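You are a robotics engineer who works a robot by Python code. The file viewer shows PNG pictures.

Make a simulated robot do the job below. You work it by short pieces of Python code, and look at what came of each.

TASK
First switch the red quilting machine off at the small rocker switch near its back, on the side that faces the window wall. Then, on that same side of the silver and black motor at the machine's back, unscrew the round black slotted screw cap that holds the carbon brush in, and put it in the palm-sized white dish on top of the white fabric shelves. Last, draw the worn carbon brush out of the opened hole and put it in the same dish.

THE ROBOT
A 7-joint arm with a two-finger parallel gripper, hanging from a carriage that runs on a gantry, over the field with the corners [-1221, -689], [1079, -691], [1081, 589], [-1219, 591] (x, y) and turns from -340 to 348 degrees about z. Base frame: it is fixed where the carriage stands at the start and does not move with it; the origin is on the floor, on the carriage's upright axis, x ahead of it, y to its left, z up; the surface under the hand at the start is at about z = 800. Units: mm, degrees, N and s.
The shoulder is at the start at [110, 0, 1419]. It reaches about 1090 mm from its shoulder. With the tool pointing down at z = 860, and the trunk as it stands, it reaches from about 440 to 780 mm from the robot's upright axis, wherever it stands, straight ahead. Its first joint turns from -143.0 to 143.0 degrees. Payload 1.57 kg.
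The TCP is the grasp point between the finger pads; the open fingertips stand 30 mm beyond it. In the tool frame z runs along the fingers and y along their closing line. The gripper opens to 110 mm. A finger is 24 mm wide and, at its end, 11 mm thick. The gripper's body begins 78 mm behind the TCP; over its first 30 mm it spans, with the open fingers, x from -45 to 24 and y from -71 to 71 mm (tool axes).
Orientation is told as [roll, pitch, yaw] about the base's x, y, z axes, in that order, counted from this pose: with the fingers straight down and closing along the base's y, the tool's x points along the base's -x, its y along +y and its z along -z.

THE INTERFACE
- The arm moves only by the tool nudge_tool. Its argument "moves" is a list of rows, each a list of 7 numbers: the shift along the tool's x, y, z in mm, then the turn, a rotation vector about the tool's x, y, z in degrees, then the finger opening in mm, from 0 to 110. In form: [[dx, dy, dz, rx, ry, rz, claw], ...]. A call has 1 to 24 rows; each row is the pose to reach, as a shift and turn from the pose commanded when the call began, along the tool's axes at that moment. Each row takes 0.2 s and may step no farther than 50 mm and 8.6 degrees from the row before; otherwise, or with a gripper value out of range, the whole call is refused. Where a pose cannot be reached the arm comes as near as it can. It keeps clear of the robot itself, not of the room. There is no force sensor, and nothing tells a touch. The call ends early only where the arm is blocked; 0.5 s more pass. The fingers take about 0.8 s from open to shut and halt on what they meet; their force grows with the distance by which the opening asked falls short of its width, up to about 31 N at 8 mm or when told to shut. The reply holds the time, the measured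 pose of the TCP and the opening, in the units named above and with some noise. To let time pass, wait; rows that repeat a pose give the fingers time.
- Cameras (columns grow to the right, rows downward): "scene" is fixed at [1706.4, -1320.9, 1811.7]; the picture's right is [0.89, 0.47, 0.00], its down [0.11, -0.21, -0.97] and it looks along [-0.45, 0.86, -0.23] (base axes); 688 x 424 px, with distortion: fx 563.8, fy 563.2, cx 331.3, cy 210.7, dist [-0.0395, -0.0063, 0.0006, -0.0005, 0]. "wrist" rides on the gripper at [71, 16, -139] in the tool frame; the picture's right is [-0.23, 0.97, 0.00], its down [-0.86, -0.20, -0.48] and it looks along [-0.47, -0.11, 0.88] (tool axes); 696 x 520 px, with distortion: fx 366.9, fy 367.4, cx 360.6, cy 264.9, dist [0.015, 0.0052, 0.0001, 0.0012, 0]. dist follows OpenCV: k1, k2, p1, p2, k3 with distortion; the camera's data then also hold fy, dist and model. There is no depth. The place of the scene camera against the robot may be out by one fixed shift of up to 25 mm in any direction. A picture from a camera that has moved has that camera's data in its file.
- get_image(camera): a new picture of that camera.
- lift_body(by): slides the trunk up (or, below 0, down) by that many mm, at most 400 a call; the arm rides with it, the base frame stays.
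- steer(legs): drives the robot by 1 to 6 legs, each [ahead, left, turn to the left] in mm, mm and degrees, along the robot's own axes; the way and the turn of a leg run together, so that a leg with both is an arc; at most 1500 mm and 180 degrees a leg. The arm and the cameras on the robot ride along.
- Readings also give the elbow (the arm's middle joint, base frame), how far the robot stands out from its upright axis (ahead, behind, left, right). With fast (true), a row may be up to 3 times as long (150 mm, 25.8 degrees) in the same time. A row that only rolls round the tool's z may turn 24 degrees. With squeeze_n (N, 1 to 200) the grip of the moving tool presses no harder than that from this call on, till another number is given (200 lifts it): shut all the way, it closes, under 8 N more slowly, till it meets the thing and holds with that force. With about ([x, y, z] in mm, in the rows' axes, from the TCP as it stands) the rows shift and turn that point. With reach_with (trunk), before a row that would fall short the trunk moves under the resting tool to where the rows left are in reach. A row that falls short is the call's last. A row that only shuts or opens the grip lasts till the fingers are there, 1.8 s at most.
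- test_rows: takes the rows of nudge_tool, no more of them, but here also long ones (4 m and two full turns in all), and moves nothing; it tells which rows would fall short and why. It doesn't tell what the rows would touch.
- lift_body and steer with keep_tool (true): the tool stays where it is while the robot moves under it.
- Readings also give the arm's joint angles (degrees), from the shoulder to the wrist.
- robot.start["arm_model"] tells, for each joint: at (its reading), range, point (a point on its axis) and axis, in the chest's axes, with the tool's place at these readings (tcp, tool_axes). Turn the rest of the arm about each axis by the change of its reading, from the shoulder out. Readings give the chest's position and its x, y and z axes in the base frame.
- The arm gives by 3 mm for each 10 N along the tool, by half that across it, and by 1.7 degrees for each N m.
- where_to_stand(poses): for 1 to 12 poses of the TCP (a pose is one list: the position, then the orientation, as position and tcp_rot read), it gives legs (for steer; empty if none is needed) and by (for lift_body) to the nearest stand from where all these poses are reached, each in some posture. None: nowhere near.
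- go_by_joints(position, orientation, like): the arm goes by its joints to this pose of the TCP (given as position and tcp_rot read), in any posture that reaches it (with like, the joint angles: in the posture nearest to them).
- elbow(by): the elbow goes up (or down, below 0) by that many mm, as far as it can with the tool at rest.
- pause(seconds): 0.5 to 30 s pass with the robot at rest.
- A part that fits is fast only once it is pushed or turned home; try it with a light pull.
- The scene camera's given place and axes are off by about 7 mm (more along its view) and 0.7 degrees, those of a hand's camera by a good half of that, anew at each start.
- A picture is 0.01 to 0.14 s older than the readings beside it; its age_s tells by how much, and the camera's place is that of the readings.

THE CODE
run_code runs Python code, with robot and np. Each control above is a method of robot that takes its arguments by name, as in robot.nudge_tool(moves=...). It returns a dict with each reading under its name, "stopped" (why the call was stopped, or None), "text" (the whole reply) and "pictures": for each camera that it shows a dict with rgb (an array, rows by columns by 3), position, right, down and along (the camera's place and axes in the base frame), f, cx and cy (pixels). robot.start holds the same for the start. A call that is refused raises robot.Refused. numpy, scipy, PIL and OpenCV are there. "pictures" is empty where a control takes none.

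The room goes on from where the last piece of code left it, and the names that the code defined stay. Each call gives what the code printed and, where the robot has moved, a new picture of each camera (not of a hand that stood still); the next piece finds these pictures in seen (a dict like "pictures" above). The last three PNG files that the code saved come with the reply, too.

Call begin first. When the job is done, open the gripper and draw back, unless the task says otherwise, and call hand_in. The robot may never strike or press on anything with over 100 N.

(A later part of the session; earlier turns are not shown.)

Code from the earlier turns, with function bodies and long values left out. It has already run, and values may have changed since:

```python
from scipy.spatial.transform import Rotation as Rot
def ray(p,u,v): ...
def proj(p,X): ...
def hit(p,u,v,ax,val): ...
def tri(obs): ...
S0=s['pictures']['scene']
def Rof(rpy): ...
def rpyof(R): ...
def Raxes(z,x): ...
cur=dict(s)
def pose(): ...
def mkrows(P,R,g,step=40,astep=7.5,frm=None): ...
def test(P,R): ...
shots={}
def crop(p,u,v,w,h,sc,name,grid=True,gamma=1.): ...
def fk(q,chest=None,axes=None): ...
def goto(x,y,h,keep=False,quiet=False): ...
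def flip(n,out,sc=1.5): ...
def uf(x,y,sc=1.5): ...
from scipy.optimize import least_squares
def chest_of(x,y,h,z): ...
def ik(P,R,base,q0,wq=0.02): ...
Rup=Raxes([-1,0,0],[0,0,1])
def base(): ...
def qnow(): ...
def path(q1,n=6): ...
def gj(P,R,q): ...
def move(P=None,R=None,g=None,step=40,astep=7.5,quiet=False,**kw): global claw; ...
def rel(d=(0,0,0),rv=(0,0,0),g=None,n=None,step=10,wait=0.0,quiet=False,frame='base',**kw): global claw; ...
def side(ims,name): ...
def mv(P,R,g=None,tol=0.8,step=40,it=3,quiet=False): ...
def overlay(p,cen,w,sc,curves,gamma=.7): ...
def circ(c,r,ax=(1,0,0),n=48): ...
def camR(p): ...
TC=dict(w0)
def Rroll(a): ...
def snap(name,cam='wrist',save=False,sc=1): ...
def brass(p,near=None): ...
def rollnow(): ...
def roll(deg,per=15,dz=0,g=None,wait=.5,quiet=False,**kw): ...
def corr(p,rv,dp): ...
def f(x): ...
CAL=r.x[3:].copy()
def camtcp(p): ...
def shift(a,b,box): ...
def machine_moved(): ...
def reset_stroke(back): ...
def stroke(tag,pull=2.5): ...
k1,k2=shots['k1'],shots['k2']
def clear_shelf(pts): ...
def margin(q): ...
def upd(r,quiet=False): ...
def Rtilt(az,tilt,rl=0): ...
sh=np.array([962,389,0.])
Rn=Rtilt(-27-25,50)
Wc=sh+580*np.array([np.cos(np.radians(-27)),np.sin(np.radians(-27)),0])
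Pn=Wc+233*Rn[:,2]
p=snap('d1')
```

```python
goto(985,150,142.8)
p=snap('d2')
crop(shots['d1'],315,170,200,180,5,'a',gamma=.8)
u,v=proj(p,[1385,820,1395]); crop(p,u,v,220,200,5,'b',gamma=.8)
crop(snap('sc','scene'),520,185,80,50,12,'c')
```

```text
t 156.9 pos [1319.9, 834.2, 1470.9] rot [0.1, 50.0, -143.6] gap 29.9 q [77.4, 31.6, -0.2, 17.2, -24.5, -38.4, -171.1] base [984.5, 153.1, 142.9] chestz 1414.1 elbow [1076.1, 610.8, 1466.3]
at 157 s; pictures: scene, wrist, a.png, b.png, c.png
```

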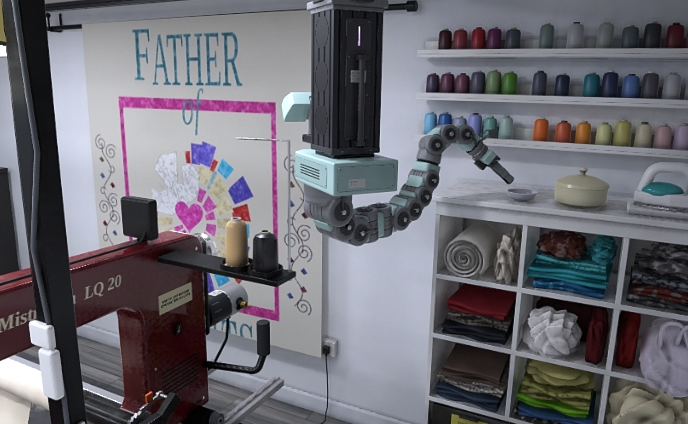

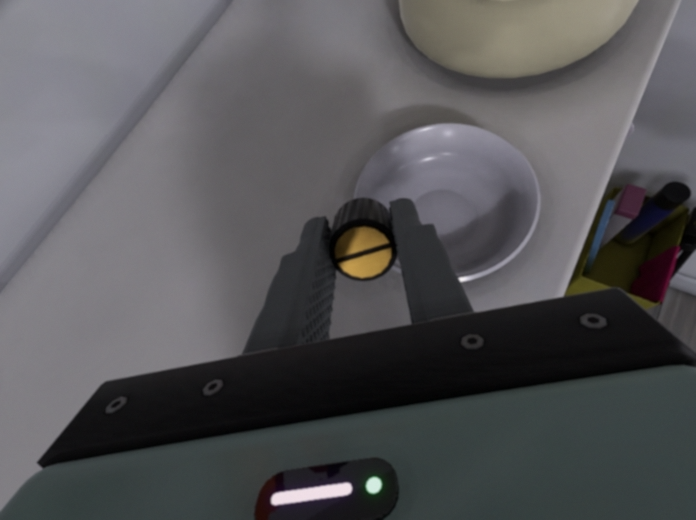

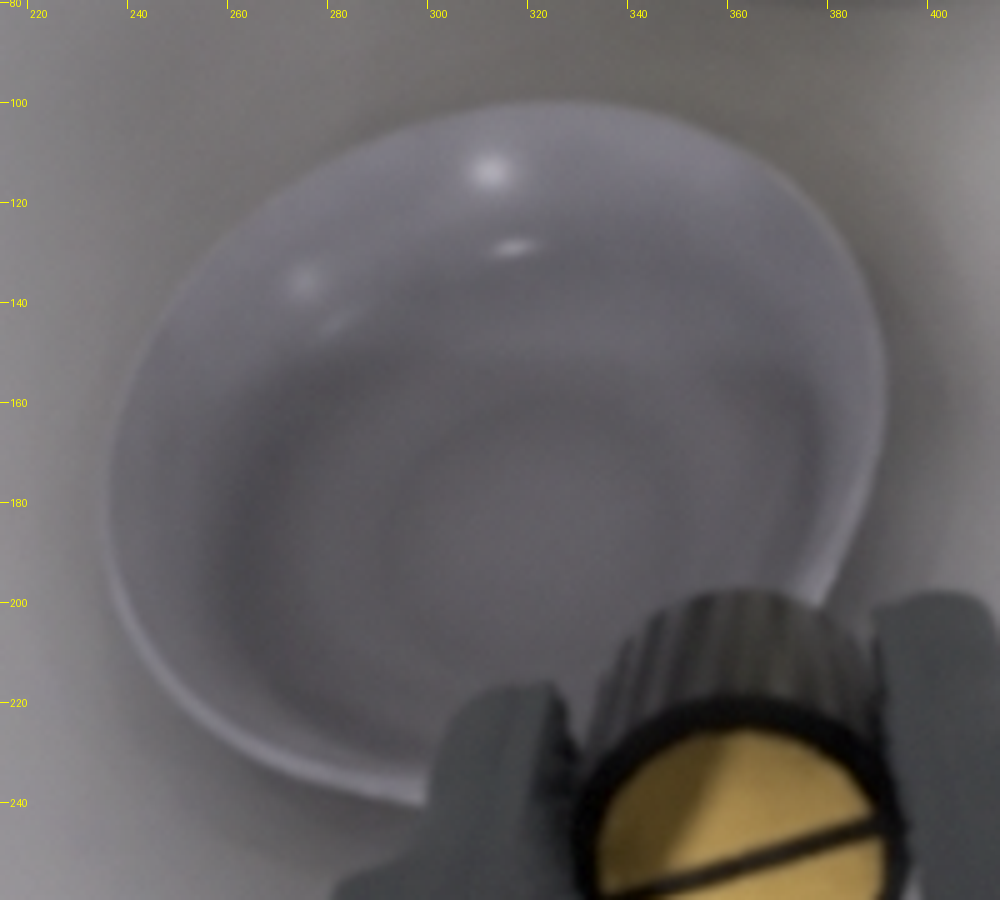

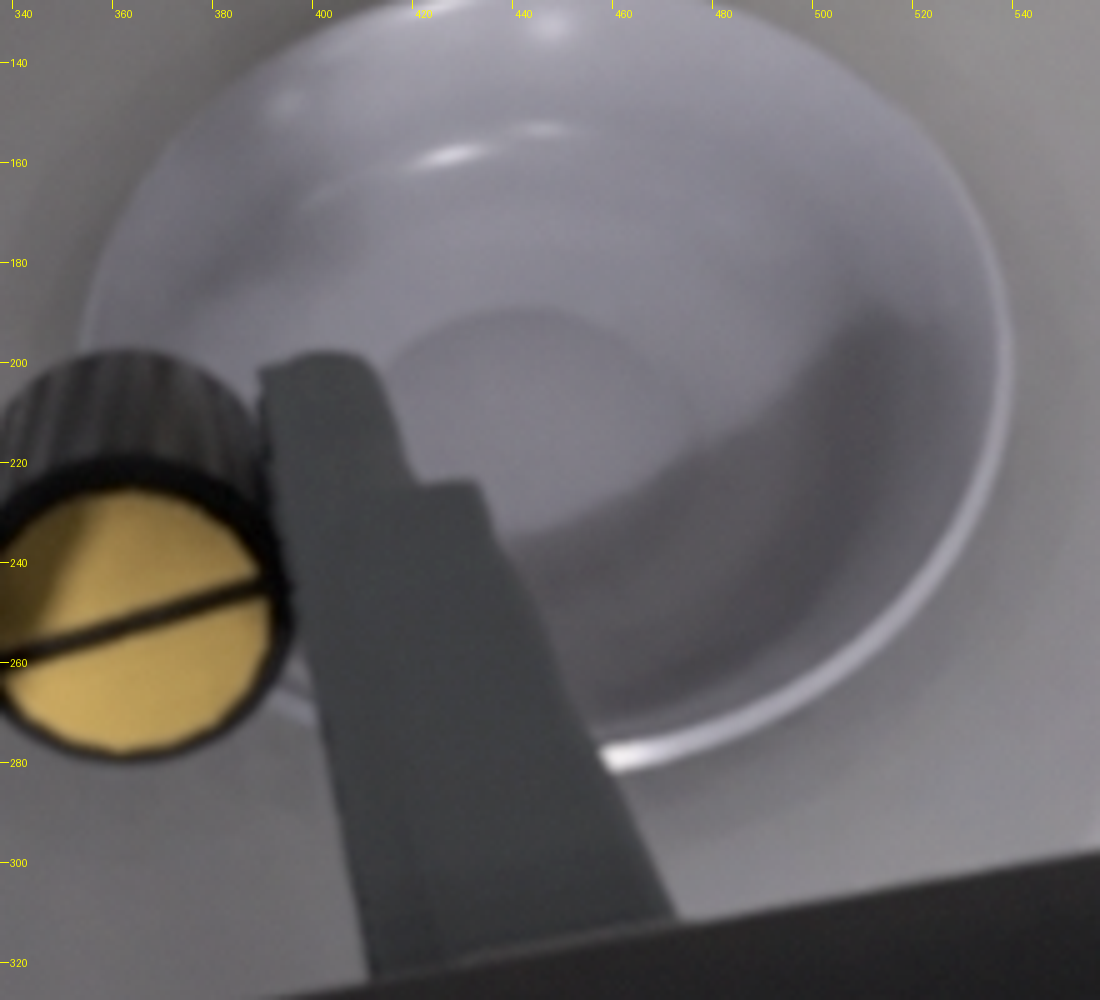

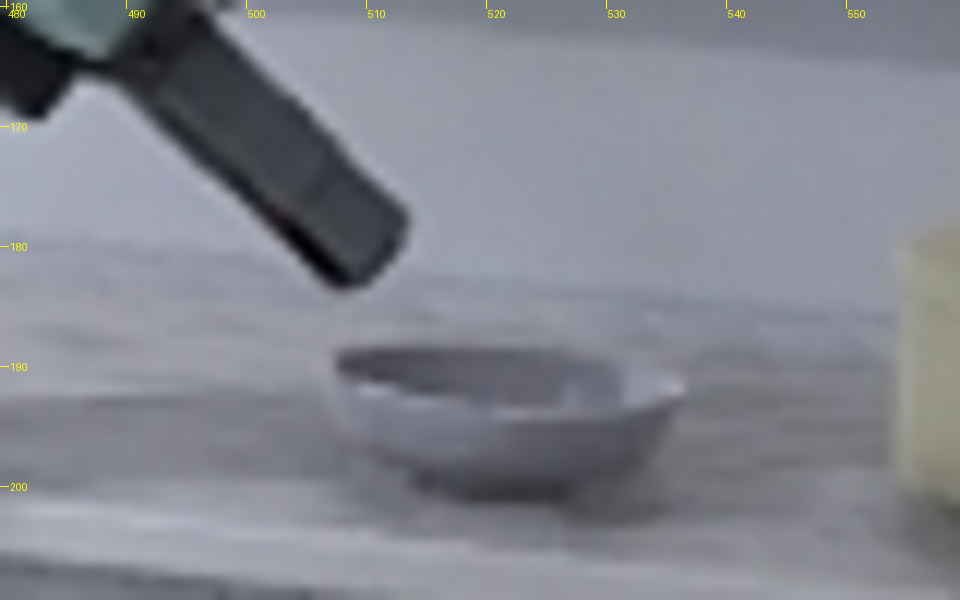

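```python
d1,d2=shots['d1'],shots['d2']
rim=[(d1,[(327,99.3),(360,107),(382,127),(392,156),(386,184),(235.5,180),(243,148),(260,124.5),(290,106),(241,208),(260,229),(285,239)]),
     (d2,[(540,200),(534,171),(510,141),(530,236),(505,264),(470,280),(353.5,192),(366,163),(395,137),(445,123.5)])]
def fitc(obs,x0):
    def f(x): return np.array([np.linalg.norm(hit(p,u,v,2,x[2])[:2]-x[:2])-x[3] for p,L in obs for u,v in L])
    r=least_squares(f,x0); return r.x,np.abs(r.fun).max()
print(fitc(rim,[1385,820,1400,55]))
flat=[(d1,[(325,159),(353,184),(291,188),(303,168),(345,166),(300,208)]),(d2,[(442,189),(415,200),(465,196),(477,212)])]
print(fitc(flat,[1385,820,1380,22]))
RIM=fitc(rim,[1385,820,1400,55])[0]
# cap in the tool frame
print('face',hit(TC,362.5,251.8,0,0),'top far edge',hit(TC,363,197,0,15),'top near edge',hit(TC,362,218,0,15))
print('shelf edge',[hit(d2,*uv,2,1370) for uv in [(565,295),(632,125),(680,5)]],[hit(d1,*uv,2,1370) for uv in [(440,228),(552,2)]])
print(hit(S0,521,201,1,RIM[1]),hit(S0,521,191,1,RIM[1]))
```

```text
(array([1393.47,  828.82, 1416.57,   55.19]), np.float64(1.4261122729333735))
(array([1392.61,  827.57, 1391.12,   23.09]), np.float64(1.3691788099816549))
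face [0.   1.02 4.86] top far edge [15.    4.82 33.94] top near edge [15.    4.23  6.11]
shelf edge [array([1381.65,  739.01, 1370.  ]), array([1521.68,  738.71, 1370.  ]), array([1642.48,  739.14, 1370.  ])] [array([1405.03,  738.5 , 1370.  ]), array([1638.68,  739.76, 1370.  ])]
[1379.5   828.82 1357.67] [1376.66  828.82 1395.68]
at 157 s; pictures: none, as the robot has not moved
```

```python
goto(1045,138,142.9)
Rd=pose()[1]
mv([1380,819,1450],Rd,it=1,step=10)
p=snap('d3')
cv=[(circ(RIM[:3],RIM[3],(0,0,1)),'red'),(circ([*RIM[:2],1391],23,(0,0,1)),'lime')]
overlay(p,[*RIM[:2],1410],280,4,cv,gamma=.8).save('a.png')
crop(snap('sc','scene'),520,185,80,50,12,'c')
```

```text
t 158.1 pos [1381.6, 819.9, 1470.8] rot [0.1, 50.0, -143.5] gap 29.9 q [77.4, 31.6, -0.2, 17.2, -24.5, -38.4, -171.1] base [1050.2, 137.6, 143.0] chestz 1414.8 elbow [1141.0, 594.4, 1466.3]  
!! off by 3.4 mm 0.0 deg []
t 160.6 pos [1382.0, 820.3, 1449.3] rot [0.1, 50.0, -143.5] gap 29.9 q [77.1, 30.3, 0.0, 18.3, -24.6, -38.5, -171.3] base [1050.4, 137.5, 143.0] chestz 1414.8 elbow [1139.1, 600.7, 1441.8]
at 161 s; pictures: scene, wrist, a.png, c.png
```

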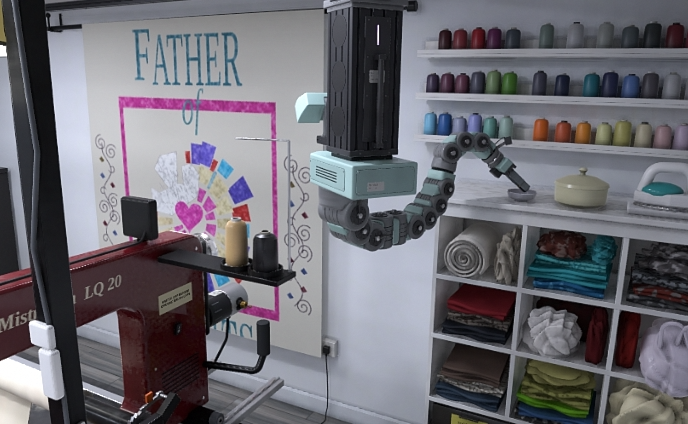

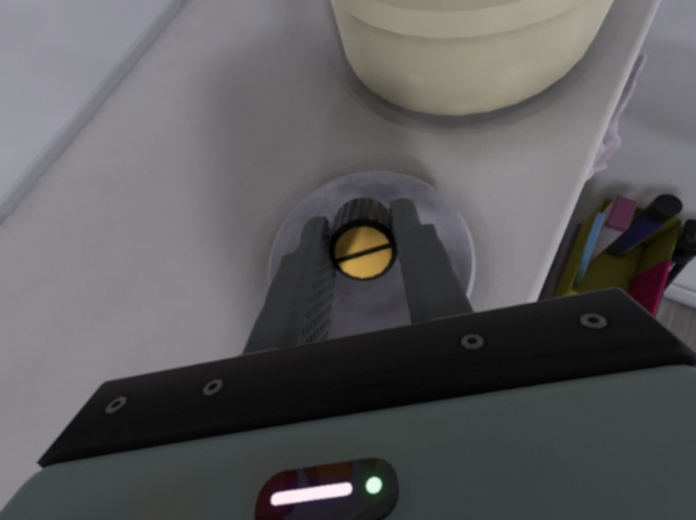

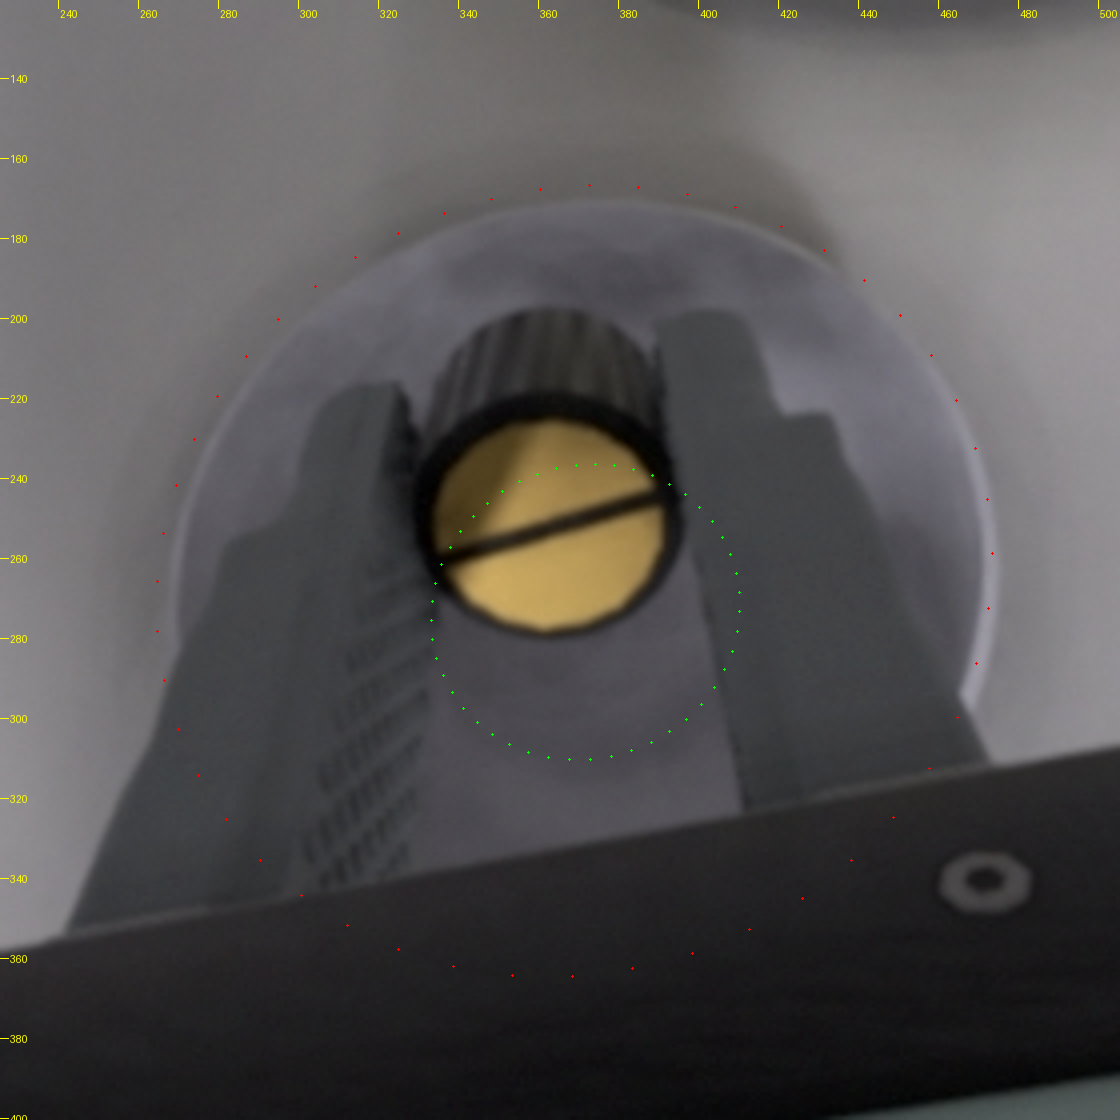

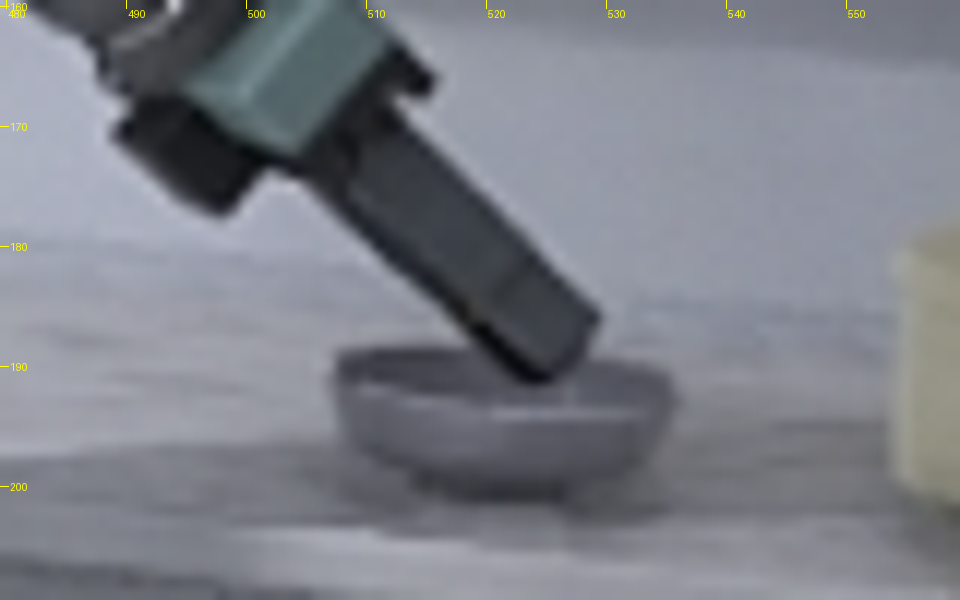

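```python
rel([-1,-1,-23],step=5,wait=.6)
p=snap('d4'); print(brass(p,(360,250)))
overlay(p,[*RIM[:2],1410],280,3,cv,gamma=.8).save('a.png')
crop(snap('sc','scene'),520,185,80,50,12,'c')
```

```text
t 162.6 pos [1380.8, 820.7, 1425.8] rot [0.1, 50.0, -143.5] gap 29.9 q [76.8, 28.9, 0.2, 19.3, -24.5, -38.5, -171.3] base [1050.4, 137.5, 143.0] chestz 1414.8 elbow [1138.4, 598.9, 1419.5]  
((362.7175598144531, 251.21995544433594), (54.54006576538086, 59.403377532958984), 87.51448822021484)
at 163 s; pictures: scene, wrist, a.png, c.png
```

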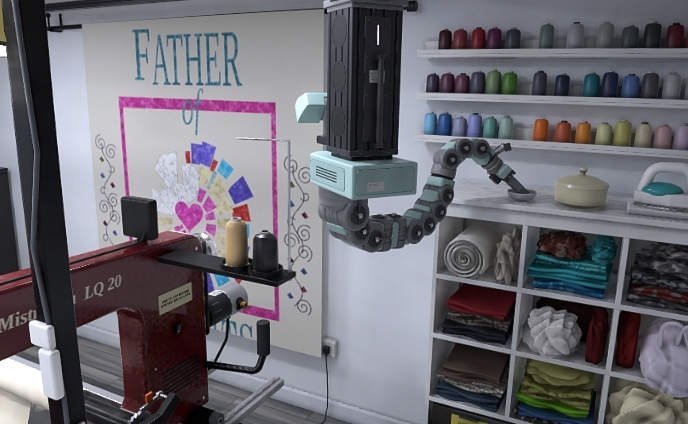

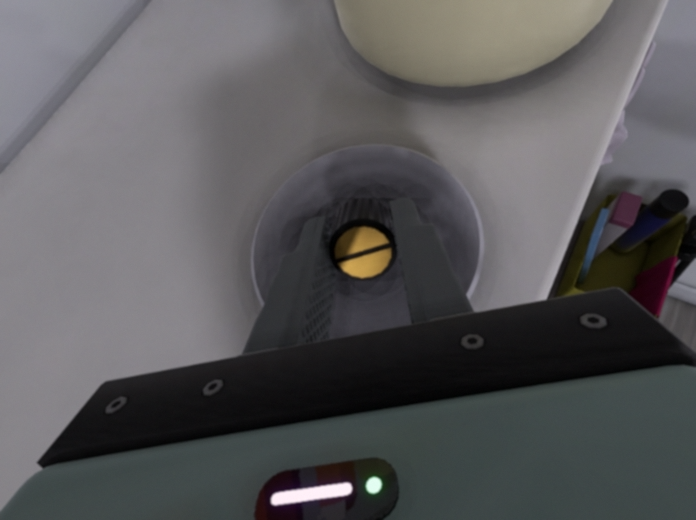

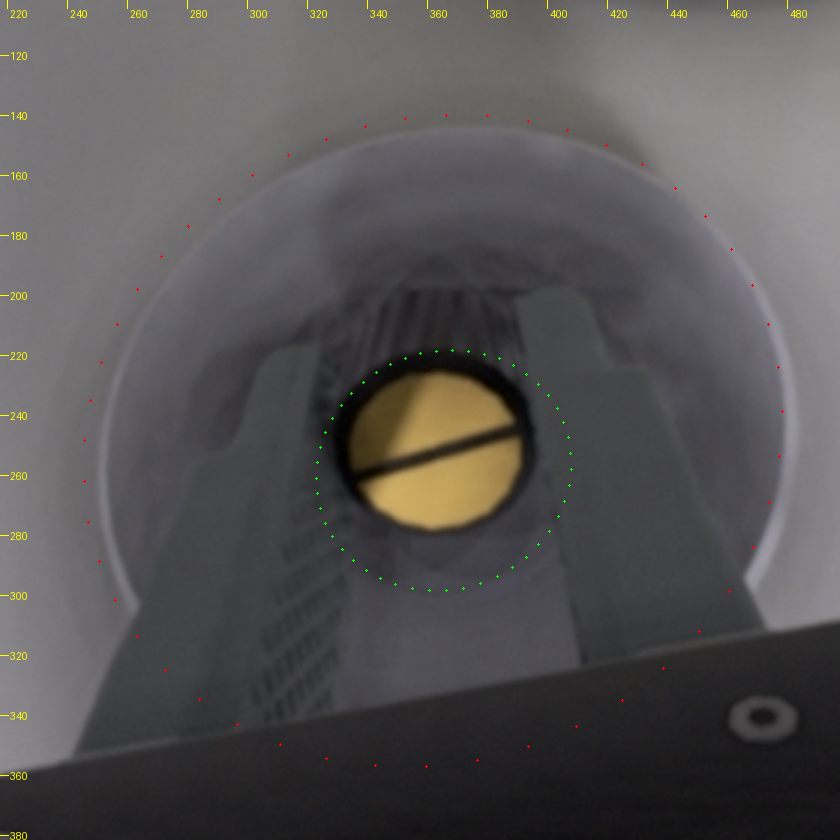

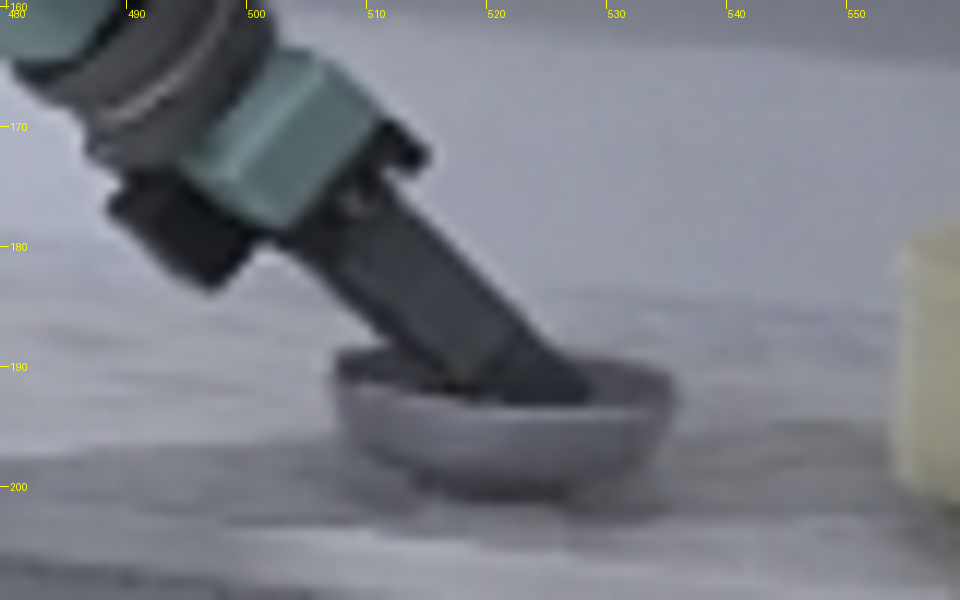

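```python
rel([0,0,-2],wait=.5)
p=snap('d5'); print(brass(p,(360,250)))
rel(g=40,n=1,wait=1.2)
a=crop(snap('d6'),365,245,240,220,3,None,gamma=.7)
rel([-8,-6,45],step=6,wait=1.0)
b=crop(snap('d7'),365,265,240,220,3,None,gamma=.7)
side([a,b],'a')
```

```text
t 163.6 pos [1379.7, 819.7, 1424.5] rot [0.1, 50.0, -143.5] gap 29.9 q [76.8, 28.8, 0.2, 19.4, -24.5, -38.5, -171.3] base [1050.4, 137.5, 143.0] chestz 1414.8 elbow [1137.7, 599.9, 1418.1]  
((362.7166442871094, 251.25062561035156), (54.48622131347656, 59.394126892089844), 87.20680236816406)
t 165.7 pos [1379.6, 819.8, 1424.5] rot [0.1, 50.0, -143.5] gap 40.0 q [76.8, 28.8, 0.2, 19.4, -24.5, -38.5, -171.3] base [1050.4, 137.5, 143.0] chestz 1414.8 elbow [1137.7, 599.9, 1418.1]  
t 168.5 pos [1373.6, 814.9, 1469.2] rot [0.0, 50.0, -143.4] gap 40.0 q [75.7, 31.1, 0.4, 18.1, -25.5, -39.1, -172.1] base [1050.4, 137.5, 143.0] chestz 1414.8 elbow [1132.2, 596.8, 1460.1]
at 169 s; pictures: scene, wrist, a.png
```

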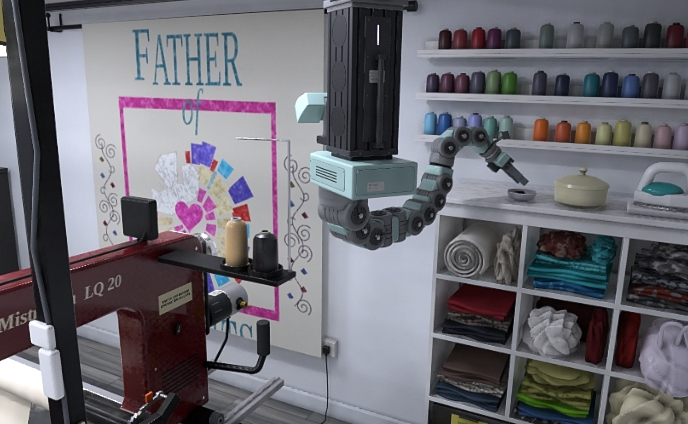

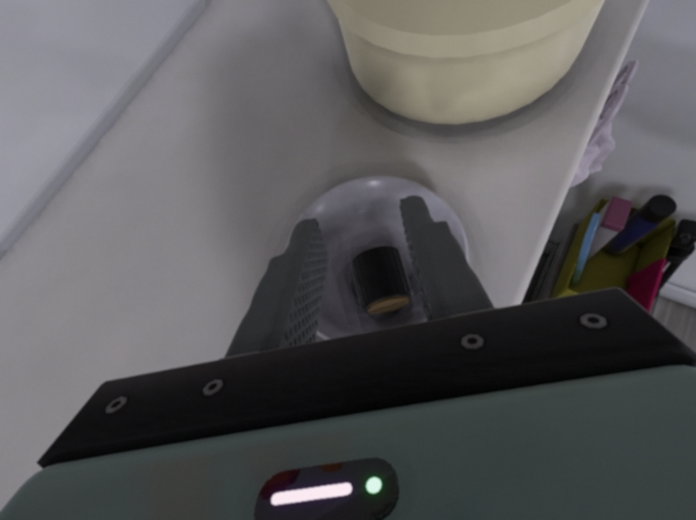

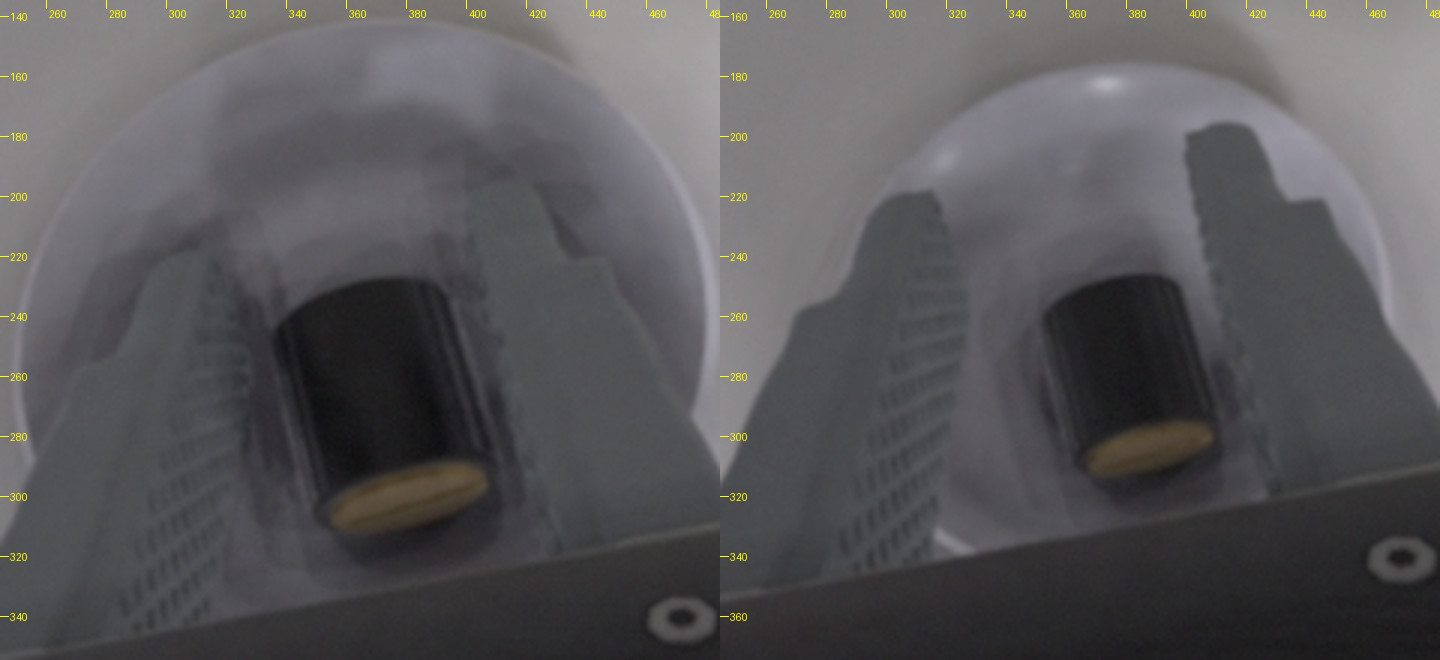

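```python
goto(1000,60,143)
snap('d8',save=True)
goto(1000,60,54.5)
goto(898,300,54.5)
mv([1320,-57,1283],Rof([8.3,89.8,63.4]),it=0,step=25)
upd(robot.lift_body(by=-95))
```

```text
t 169.8 pos [1323.2, 739.2, 1469.5] rot [0.0, 50.0, -143.3] gap 40.0 q [75.7, 31.1, 0.4, 18.1, -25.5, -39.1, -172.1] base [998.7, 58.9, 143.0] chestz 1413.7 elbow [1084.0, 521.9, 1460.9]  
t 173.8 pos [1698.6, -220.9, 1469.0] rot [0.0, 49.9, 130.1] gap 40.0 q [75.7, 31.1, 0.4, 18.1, -25.4, -39.1, -172.1] base [1000.8, 59.5, 56.4] chestz 1413.7 elbow [1468.8, 5.1, 1460.6]  
t 176.2 pos [1580.9, -3.4, 1468.9] rot [0.0, 50.0, 127.8] gap 40.0 q [75.7, 31.1, 0.4, 18.1, -25.4, -39.1, -172.1] base [892.9, 302.6, 54.1] chestz 1413.6 elbow [1361.0, 231.4, 1460.6]  
!! off by 5.2 mm 0.2 deg []
t 180.1 pos [1319.8, -60.3, 1284.1] rot [-17.5, 89.9, 37.7] gap 40.0 q [99.0, 17.2, -22.8, 16.0, -127.0, -33.3, -121.4] base [892.8, 302.8, 54.1] chestz 1383.6 elbow [1332.8, 287.1, 1172.6]  
t 181.8 pos [1318.5, -60.1, 1189.4] rot [-14.0, 89.9, 41.3] gap 40.0 q [99.1, 17.1, -22.9, 16.0, -127.0, -33.3, -121.1] base [892.8, 302.8, 54.1] chestz 1292.4 elbow [1331.2, 286.3, 1080.0]
at 182 s; pictures: scene, wrist, d8.png
```

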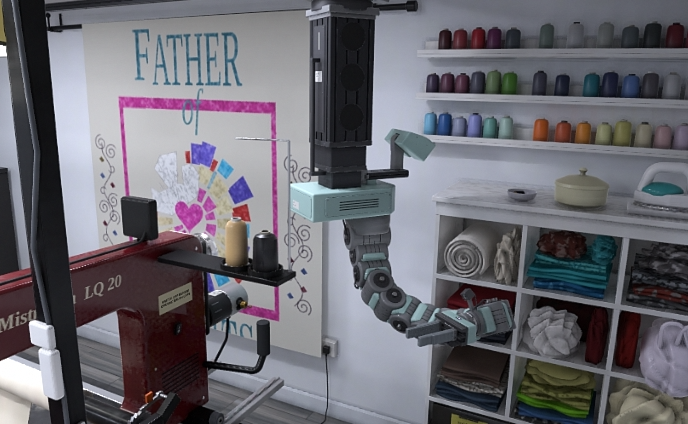

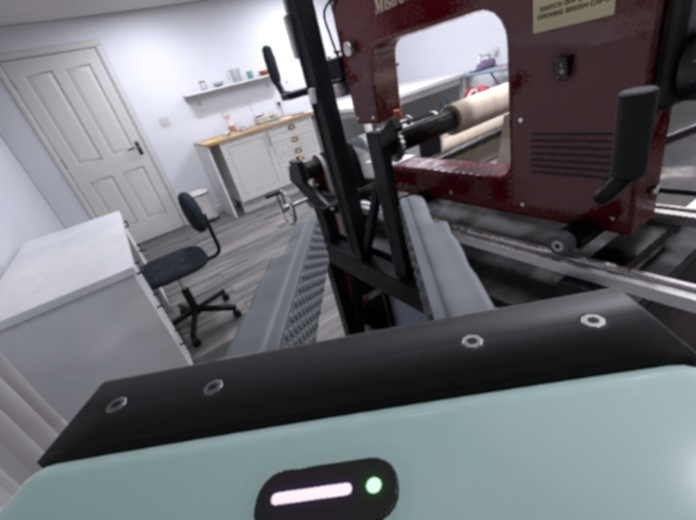

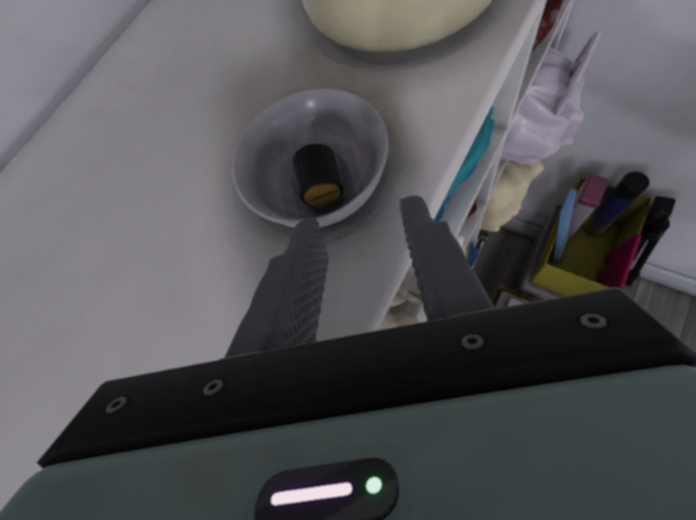

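```python
goto(1047,545,54.1)
goto(1047,545,0)
test([860,-39,1150],Rup)
mv([860,-39,1150],Rup,g=30,step=25)
p=snap('b0'); u,v=proj(p,[775,-39,1151]); crop(p,u,v,80,80,8,'a',gamma=.7); machine_moved()
```

```text
t 188.1 pos [1462.4, 167.2, 1188.7] rot [-19.3, 89.9, 35.8] gap 40.0 q [99.1, 17.1, -22.9, 16.0, -127.0, -33.3, -121.1] base [1042.6, 533.9, 54.1] chestz 1291.7 elbow [1475.4, 509.0, 1076.2] STOP stopped in leg 1: the robot was blocked (the scanner: something stands in the base's way); the commanded pose is now the measured one
clock: 188.1
position: [1462.4, 167.2, 1188.7]
tcp_rot: [-19.3, 89.9, 35.8]
finger_gap: 40.0
joint angles: [99.1, 17.1, -22.9, 16.0, -127.0, -33.3, -121.1]
elbow: [1475.4, 509.0, 1076.2]
trunk travel left (down, up): [-470.0, 125.0]
robot x, y, heading: [1042.6, 533.9, 54.1]
stands out: [336.0, 140.0, 100.0, 620.0]
chest position: [1040.1, 531.9, 1291.7]
chest axes: [[0.5861, 0.8102, 0.0], [-0.8102, 0.5861, 0.0], [0.0, 0.0, 1.0]]
stopped in leg 1: the robot was blocked (the scanner: something stands in the base's way); the commanded pose is now the measured one
t 191.2 pos [992.2, -12.7, 1188.9] rot [-20.1, 89.9, -19.8] gap 40.0 q [99.1, 17.1, -22.9, 16.0, -127.0, -33.3, -121.1] base [1043.4, 543.6, -0.6] chestz 1291.8 elbow [1284.4, 176.0, 1075.8]  
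every row is in reach
t 195.3 pos [859.9, -38.7, 1150.3] rot [-20.7, 89.9, -20.5] gap 30.0 q [107.3, 17.0, -17.2, 15.7, -112.8, -29.7, -117.1] base [1043.4, 543.6, -0.5] chestz 1291.8 elbow [1183.7, 152.1, 1052.3]  
machine shift px (0.965, array([ 0.48, -0.21], dtype=float32)) (0.994, array([ 0.35, -0.19], dtype=float32))
at 195 s; pictures: scene, wrist, a.png
```

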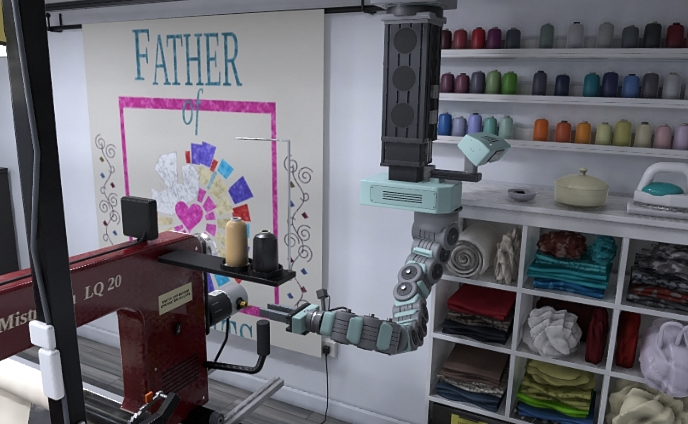

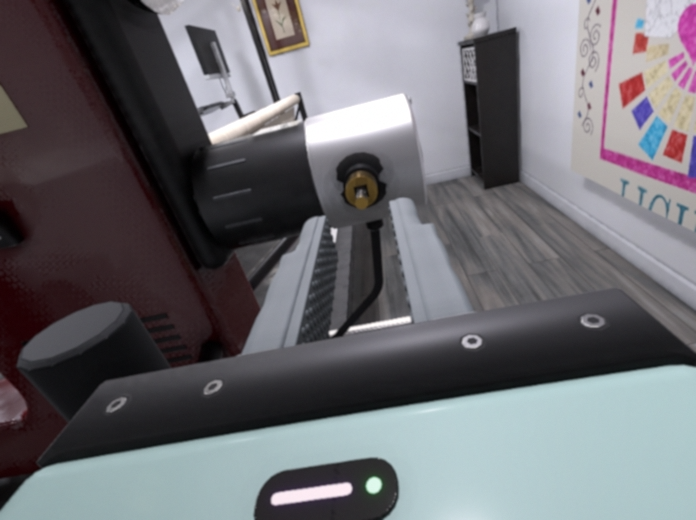

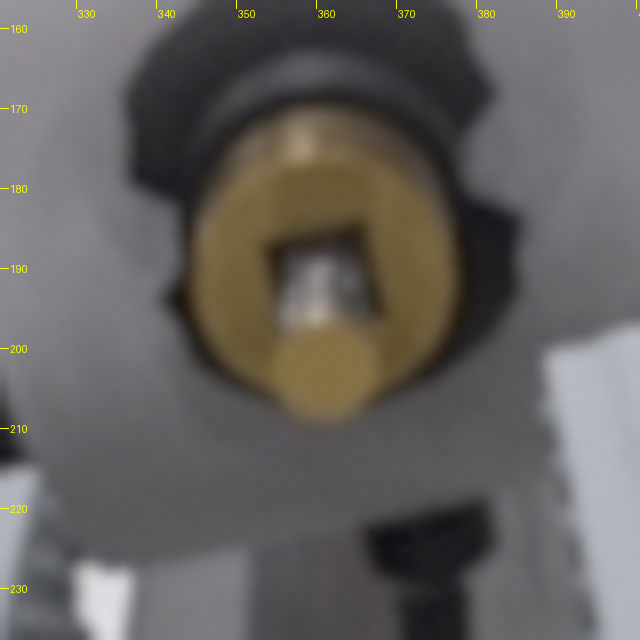

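```python
print('dish shift',shift(S0,shots['sc'],(500,196,545,206)),'pot',shift(S0,shots['sc'],(550,165,615,212)),'shelf',shift(S0,shots['sc'],(500,215,680,300)))
b0=shots['b0']
C=lambda p: corr(p,CAL[:3],CAL[3:])
print(tri([(C(k1),302.3,161),(C(k2),329,149.3),(C(b0),360.7,203)]),tri([(C(k1),306.3,151.5),(C(k2),346.5,139),(C(b0),361,191.6)]))
mv([835,-39,1195],Raxes([-0.85,0,-0.52],[0,0,1]),it=0,step=15)
p=snap('b1'); u,v=proj(p,[775,-39,1151]); crop(p,u,v,80,80,8,'a',gamma=.7)
```

```text
dish shift (0.779, array([-1.54, -0.02], dtype=float32)) pot (0.814, array([0.29, 0.37], dtype=float32)) shelf (0.98, array([0.1 , 0.14], dtype=float32))
(array([ 784.01,  -39.72, 1149.51]), array([0.49, 0.2 , 0.32])) (array([ 766.43,  -39.21, 1151.05]), array([0.43, 0.17, 0.3 ]))
t 197.4 pos [834.9, -39.3, 1196.2] rot [0.5, 58.9, 0.4] gap 30.0 q [117.5, 24.3, -21.0, 15.5, -85.0, -37.6, -133.6] base [1043.5, 543.6, -0.5] chestz 1295.0 elbow [1129.9, 116.6, 1195.0]
at 197 s; pictures: scene, wrist, a.png
```

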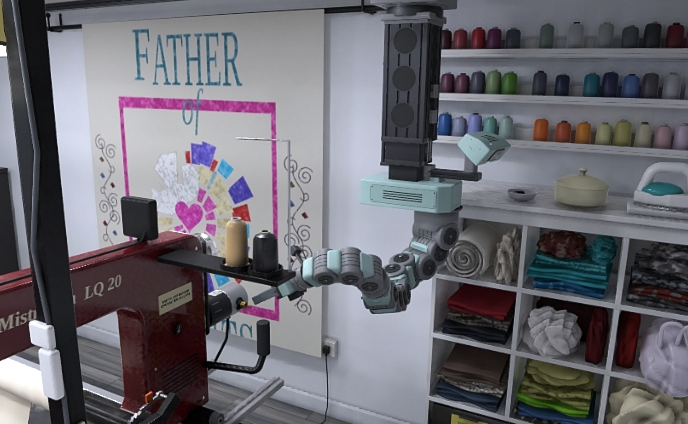

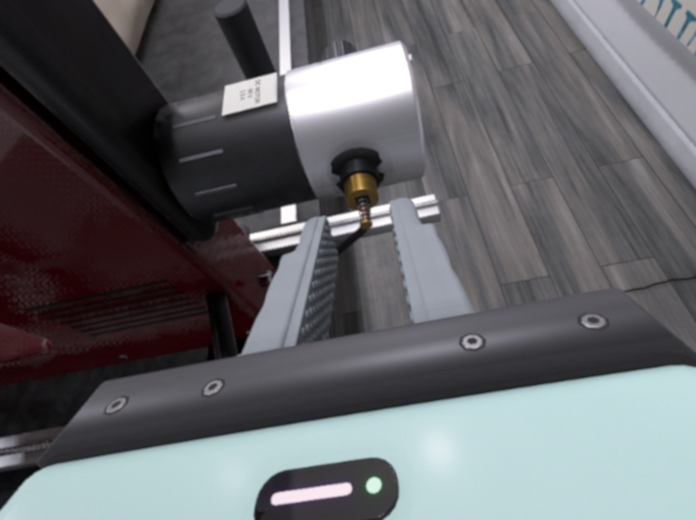

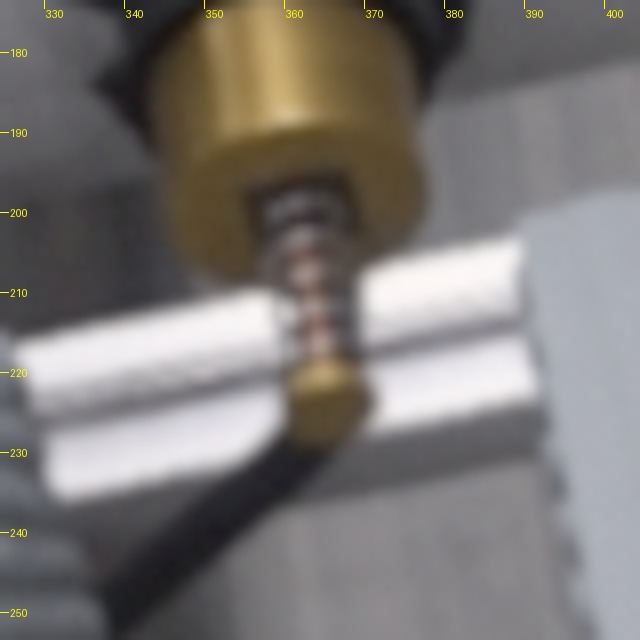

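```python
b1=shots['b1']
B,res=tri([(C(k1),302.3,161),(C(k2),329,149.3),(C(b0),360.7,203),(C(b1),365.5,225)]);print(B,res)
print(tri([(C(k1),306.3,151.5),(C(k2),346.5,139),(C(b0),361,191.6),(C(b1),362,199.7)]))
mv([840,B[1],1150],Rup,g=24,it=0,step=15)
mv([801,B[1],1150],Rup,step=8)
p=snap('b2'); print(camtcp(p)); crop(p,358,235,110,110,8,'a',gamma=.7)
```

```text
[ 782.91  -40.23 1149.34] [0.74 0.54 0.17 0.56]
(array([ 764.61,  -39.9 , 1150.83]), array([0.78, 0.8 , 0.37, 0.79]))
t 199.3 pos [838.1, -40.6, 1149.5] rot [-57.1, 89.5, -57.6] gap 23.9 q [103.2, 17.4, -12.0, 16.0, -105.4, -29.6, -117.2] base [1043.5, 543.6, -0.5] chestz 1295.0 elbow [1165.4, 145.9, 1051.9]  
t 204.2 pos [800.8, -40.2, 1151.4] rot [98.5, 89.9, 98.6] gap 23.9 q [105.6, 17.4, -10.8, 16.3, -102.0, -28.2, -118.6] base [1043.4, 543.6, -0.5] chestz 1295.0 elbow [1140.2, 144.5, 1049.2]  
[ 800.82  -39.36 1152.18]
at 204 s; pictures: scene, wrist, a.png
```

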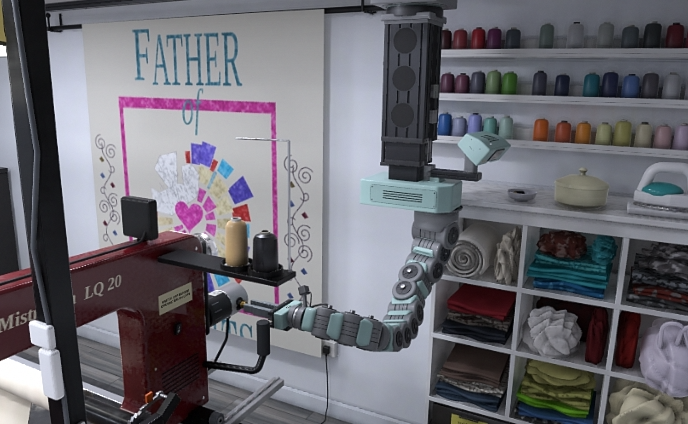

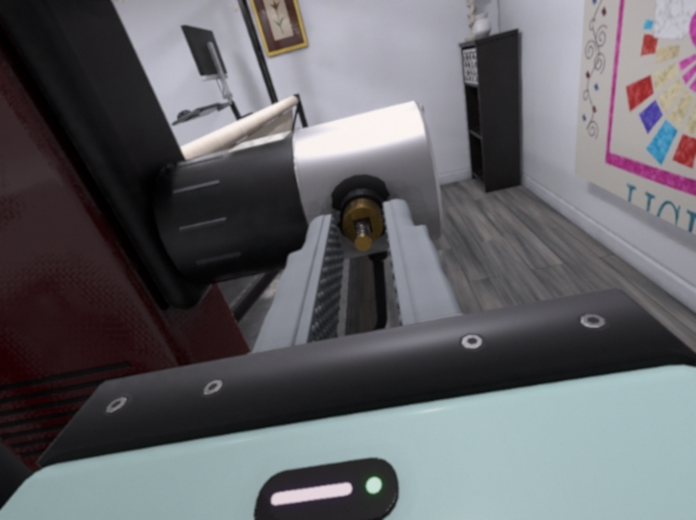

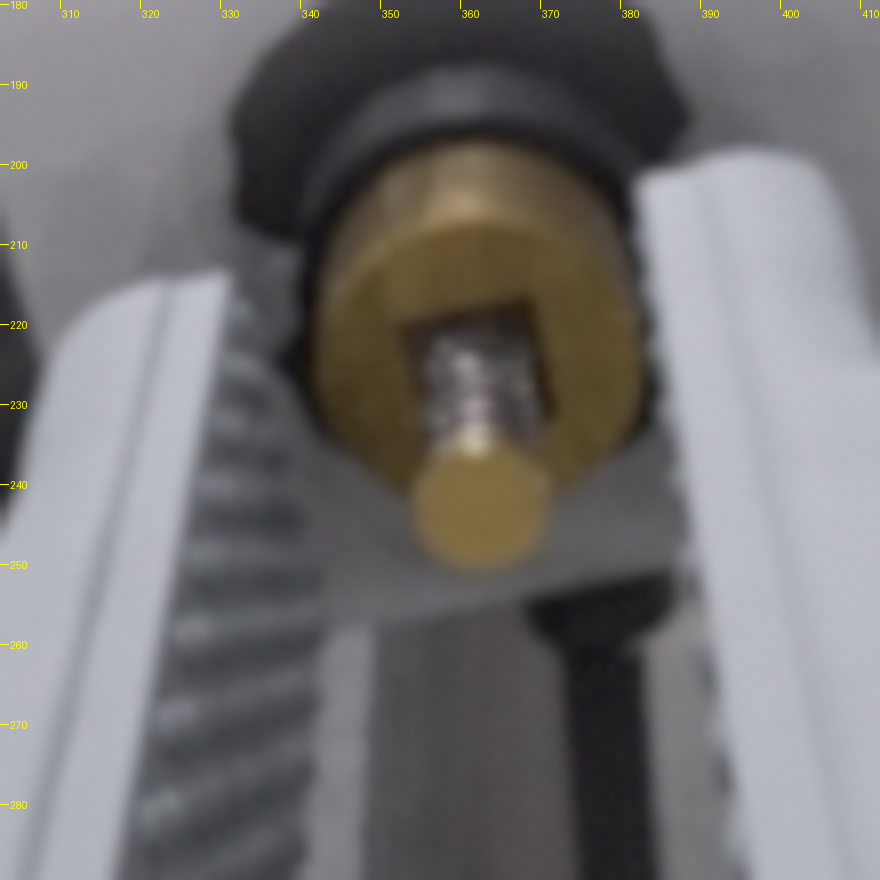

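```python
rel(g=0,n=1,wait=.8,squeeze_n=15)
p=snap('b3'); a=crop(p,358,225,100,100,6,None,gamma=.7)
rel([6,0,0],step=2,wait=.5)
p=snap('b4'); b=crop(p,358,225,100,100,6,None,gamma=.7); print(camtcp(p)); machine_moved()
side([a,b],'a')
```

```text
t 206.5 pos [800.9, -40.3, 1151.2] rot [105.4, 89.9, 105.6] gap 6.1 q [105.6, 17.4, -10.8, 16.3, -102.0, -28.2, -118.6] base [1043.4, 543.6, -0.5] chestz 1295.0 elbow [1140.2, 144.5, 1049.2]  
t 208.0 pos [806.9, -40.1, 1152.5] rot [98.2, 89.9, 98.3] gap 6.1 q [105.0, 17.3, -10.8, 16.4, -102.3, -28.4, -118.9] base [1043.4, 543.6, -0.5] chestz 1295.0 elbow [1146.1, 147.5, 1051.6]  
[ 806.16  -39.6  1153.57]
machine shift px (0.966, array([ 0.49, -0.22], dtype=float32)) (0.993, array([ 0.34, -0.17], dtype=float32))
at 208 s; pictures: scene, wrist, a.png
```

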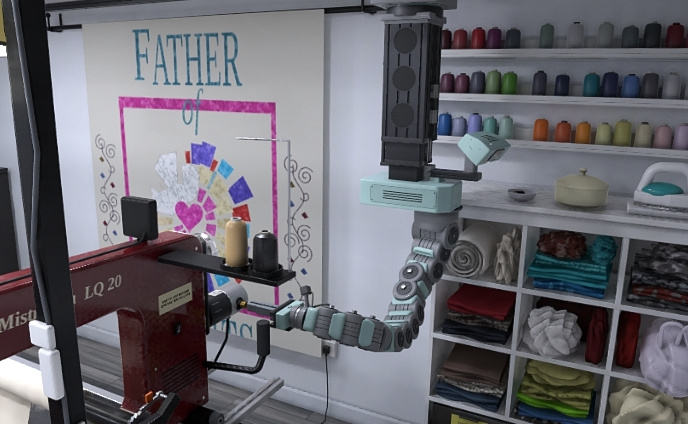

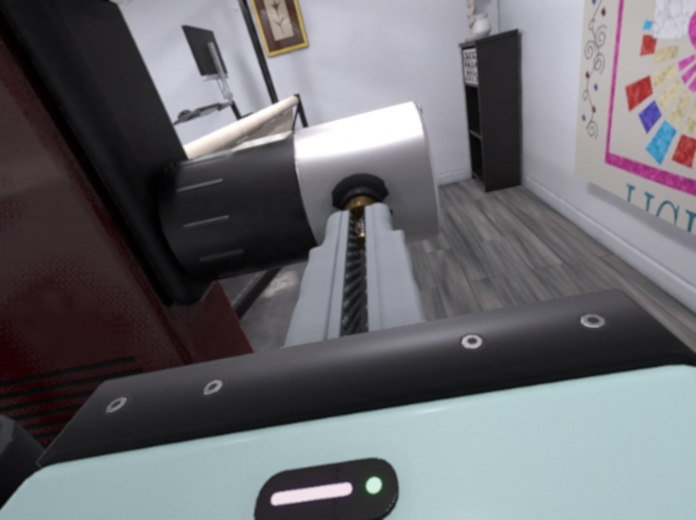

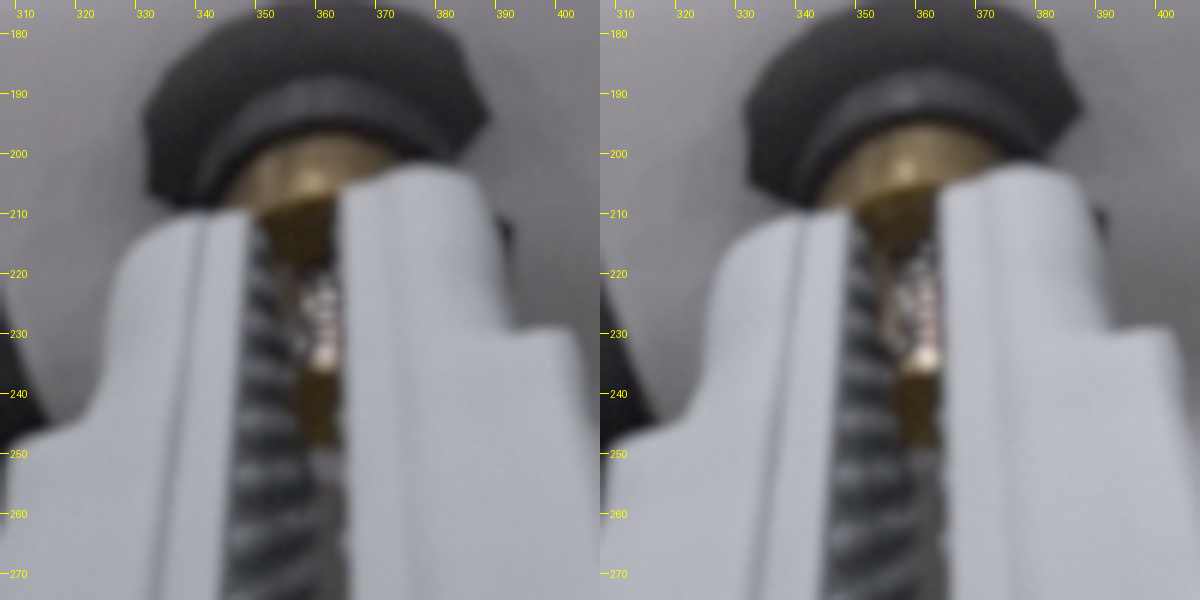

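```python
ims=[]
for i in range(4):
    P=pose()[0]; e=np.array([0,-40.3,1151.2])-P; e[0]=0; e=np.clip(e*.6,-1,1)
    rel(e+[8,0,0],step=2.7,wait=.5)
    p=snap('b%d'%(5+i)); ims.append(crop(p,358,215,90,100,4,None,gamma=.6))
side(ims,'a'); machine_moved()
crop(shots['sc'],250,305,60,40,14,'b',gamma=.7)
```

```text
t 209.4 pos [815.1, -38.5, 1151.5] rot [112.6, 89.9, 112.8] gap 6.1 q [104.1, 17.1, -10.8, 16.6, -102.8, -28.5, -119.2] base [1043.5, 543.6, -0.5] chestz 1295.0 elbow [1145.7, 144.1, 1051.1]  
t 210.7 pos [823.2, -39.9, 1151.4] rot [111.1, 89.9, 110.9] gap 6.1 q [103.2, 17.2, -10.7, 16.5, -103.2, -28.9, -118.8] base [1043.4, 543.6, -0.5] chestz 1295.0 elbow [1155.5, 148.6, 1047.6]  
t 212.1 pos [831.0, -40.7, 1151.2] rot [99.4, 90.0, 99.4] gap 6.1 q [102.4, 17.3, -10.7, 16.3, -103.5, -29.1, -118.6] base [1043.4, 543.6, -0.5] chestz 1295.0 elbow [1157.2, 147.3, 1049.8]  
t 213.5 pos [839.4, -41.7, 1149.5] rot [99.9, 89.9, 100.0] gap 6.1 q [101.5, 17.2, -10.7, 16.4, -103.9, -29.4, -118.5] base [1043.4, 543.6, -0.5] chestz 1295.0 elbow [1167.4, 146.1, 1049.6]  
machine shift px (0.961, array([ 0.47, -0.21], dtype=float32)) (0.994, array([ 0.33, -0.17], dtype=float32))
at 214 s; pictures: scene, wrist, a.png, b.png
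```

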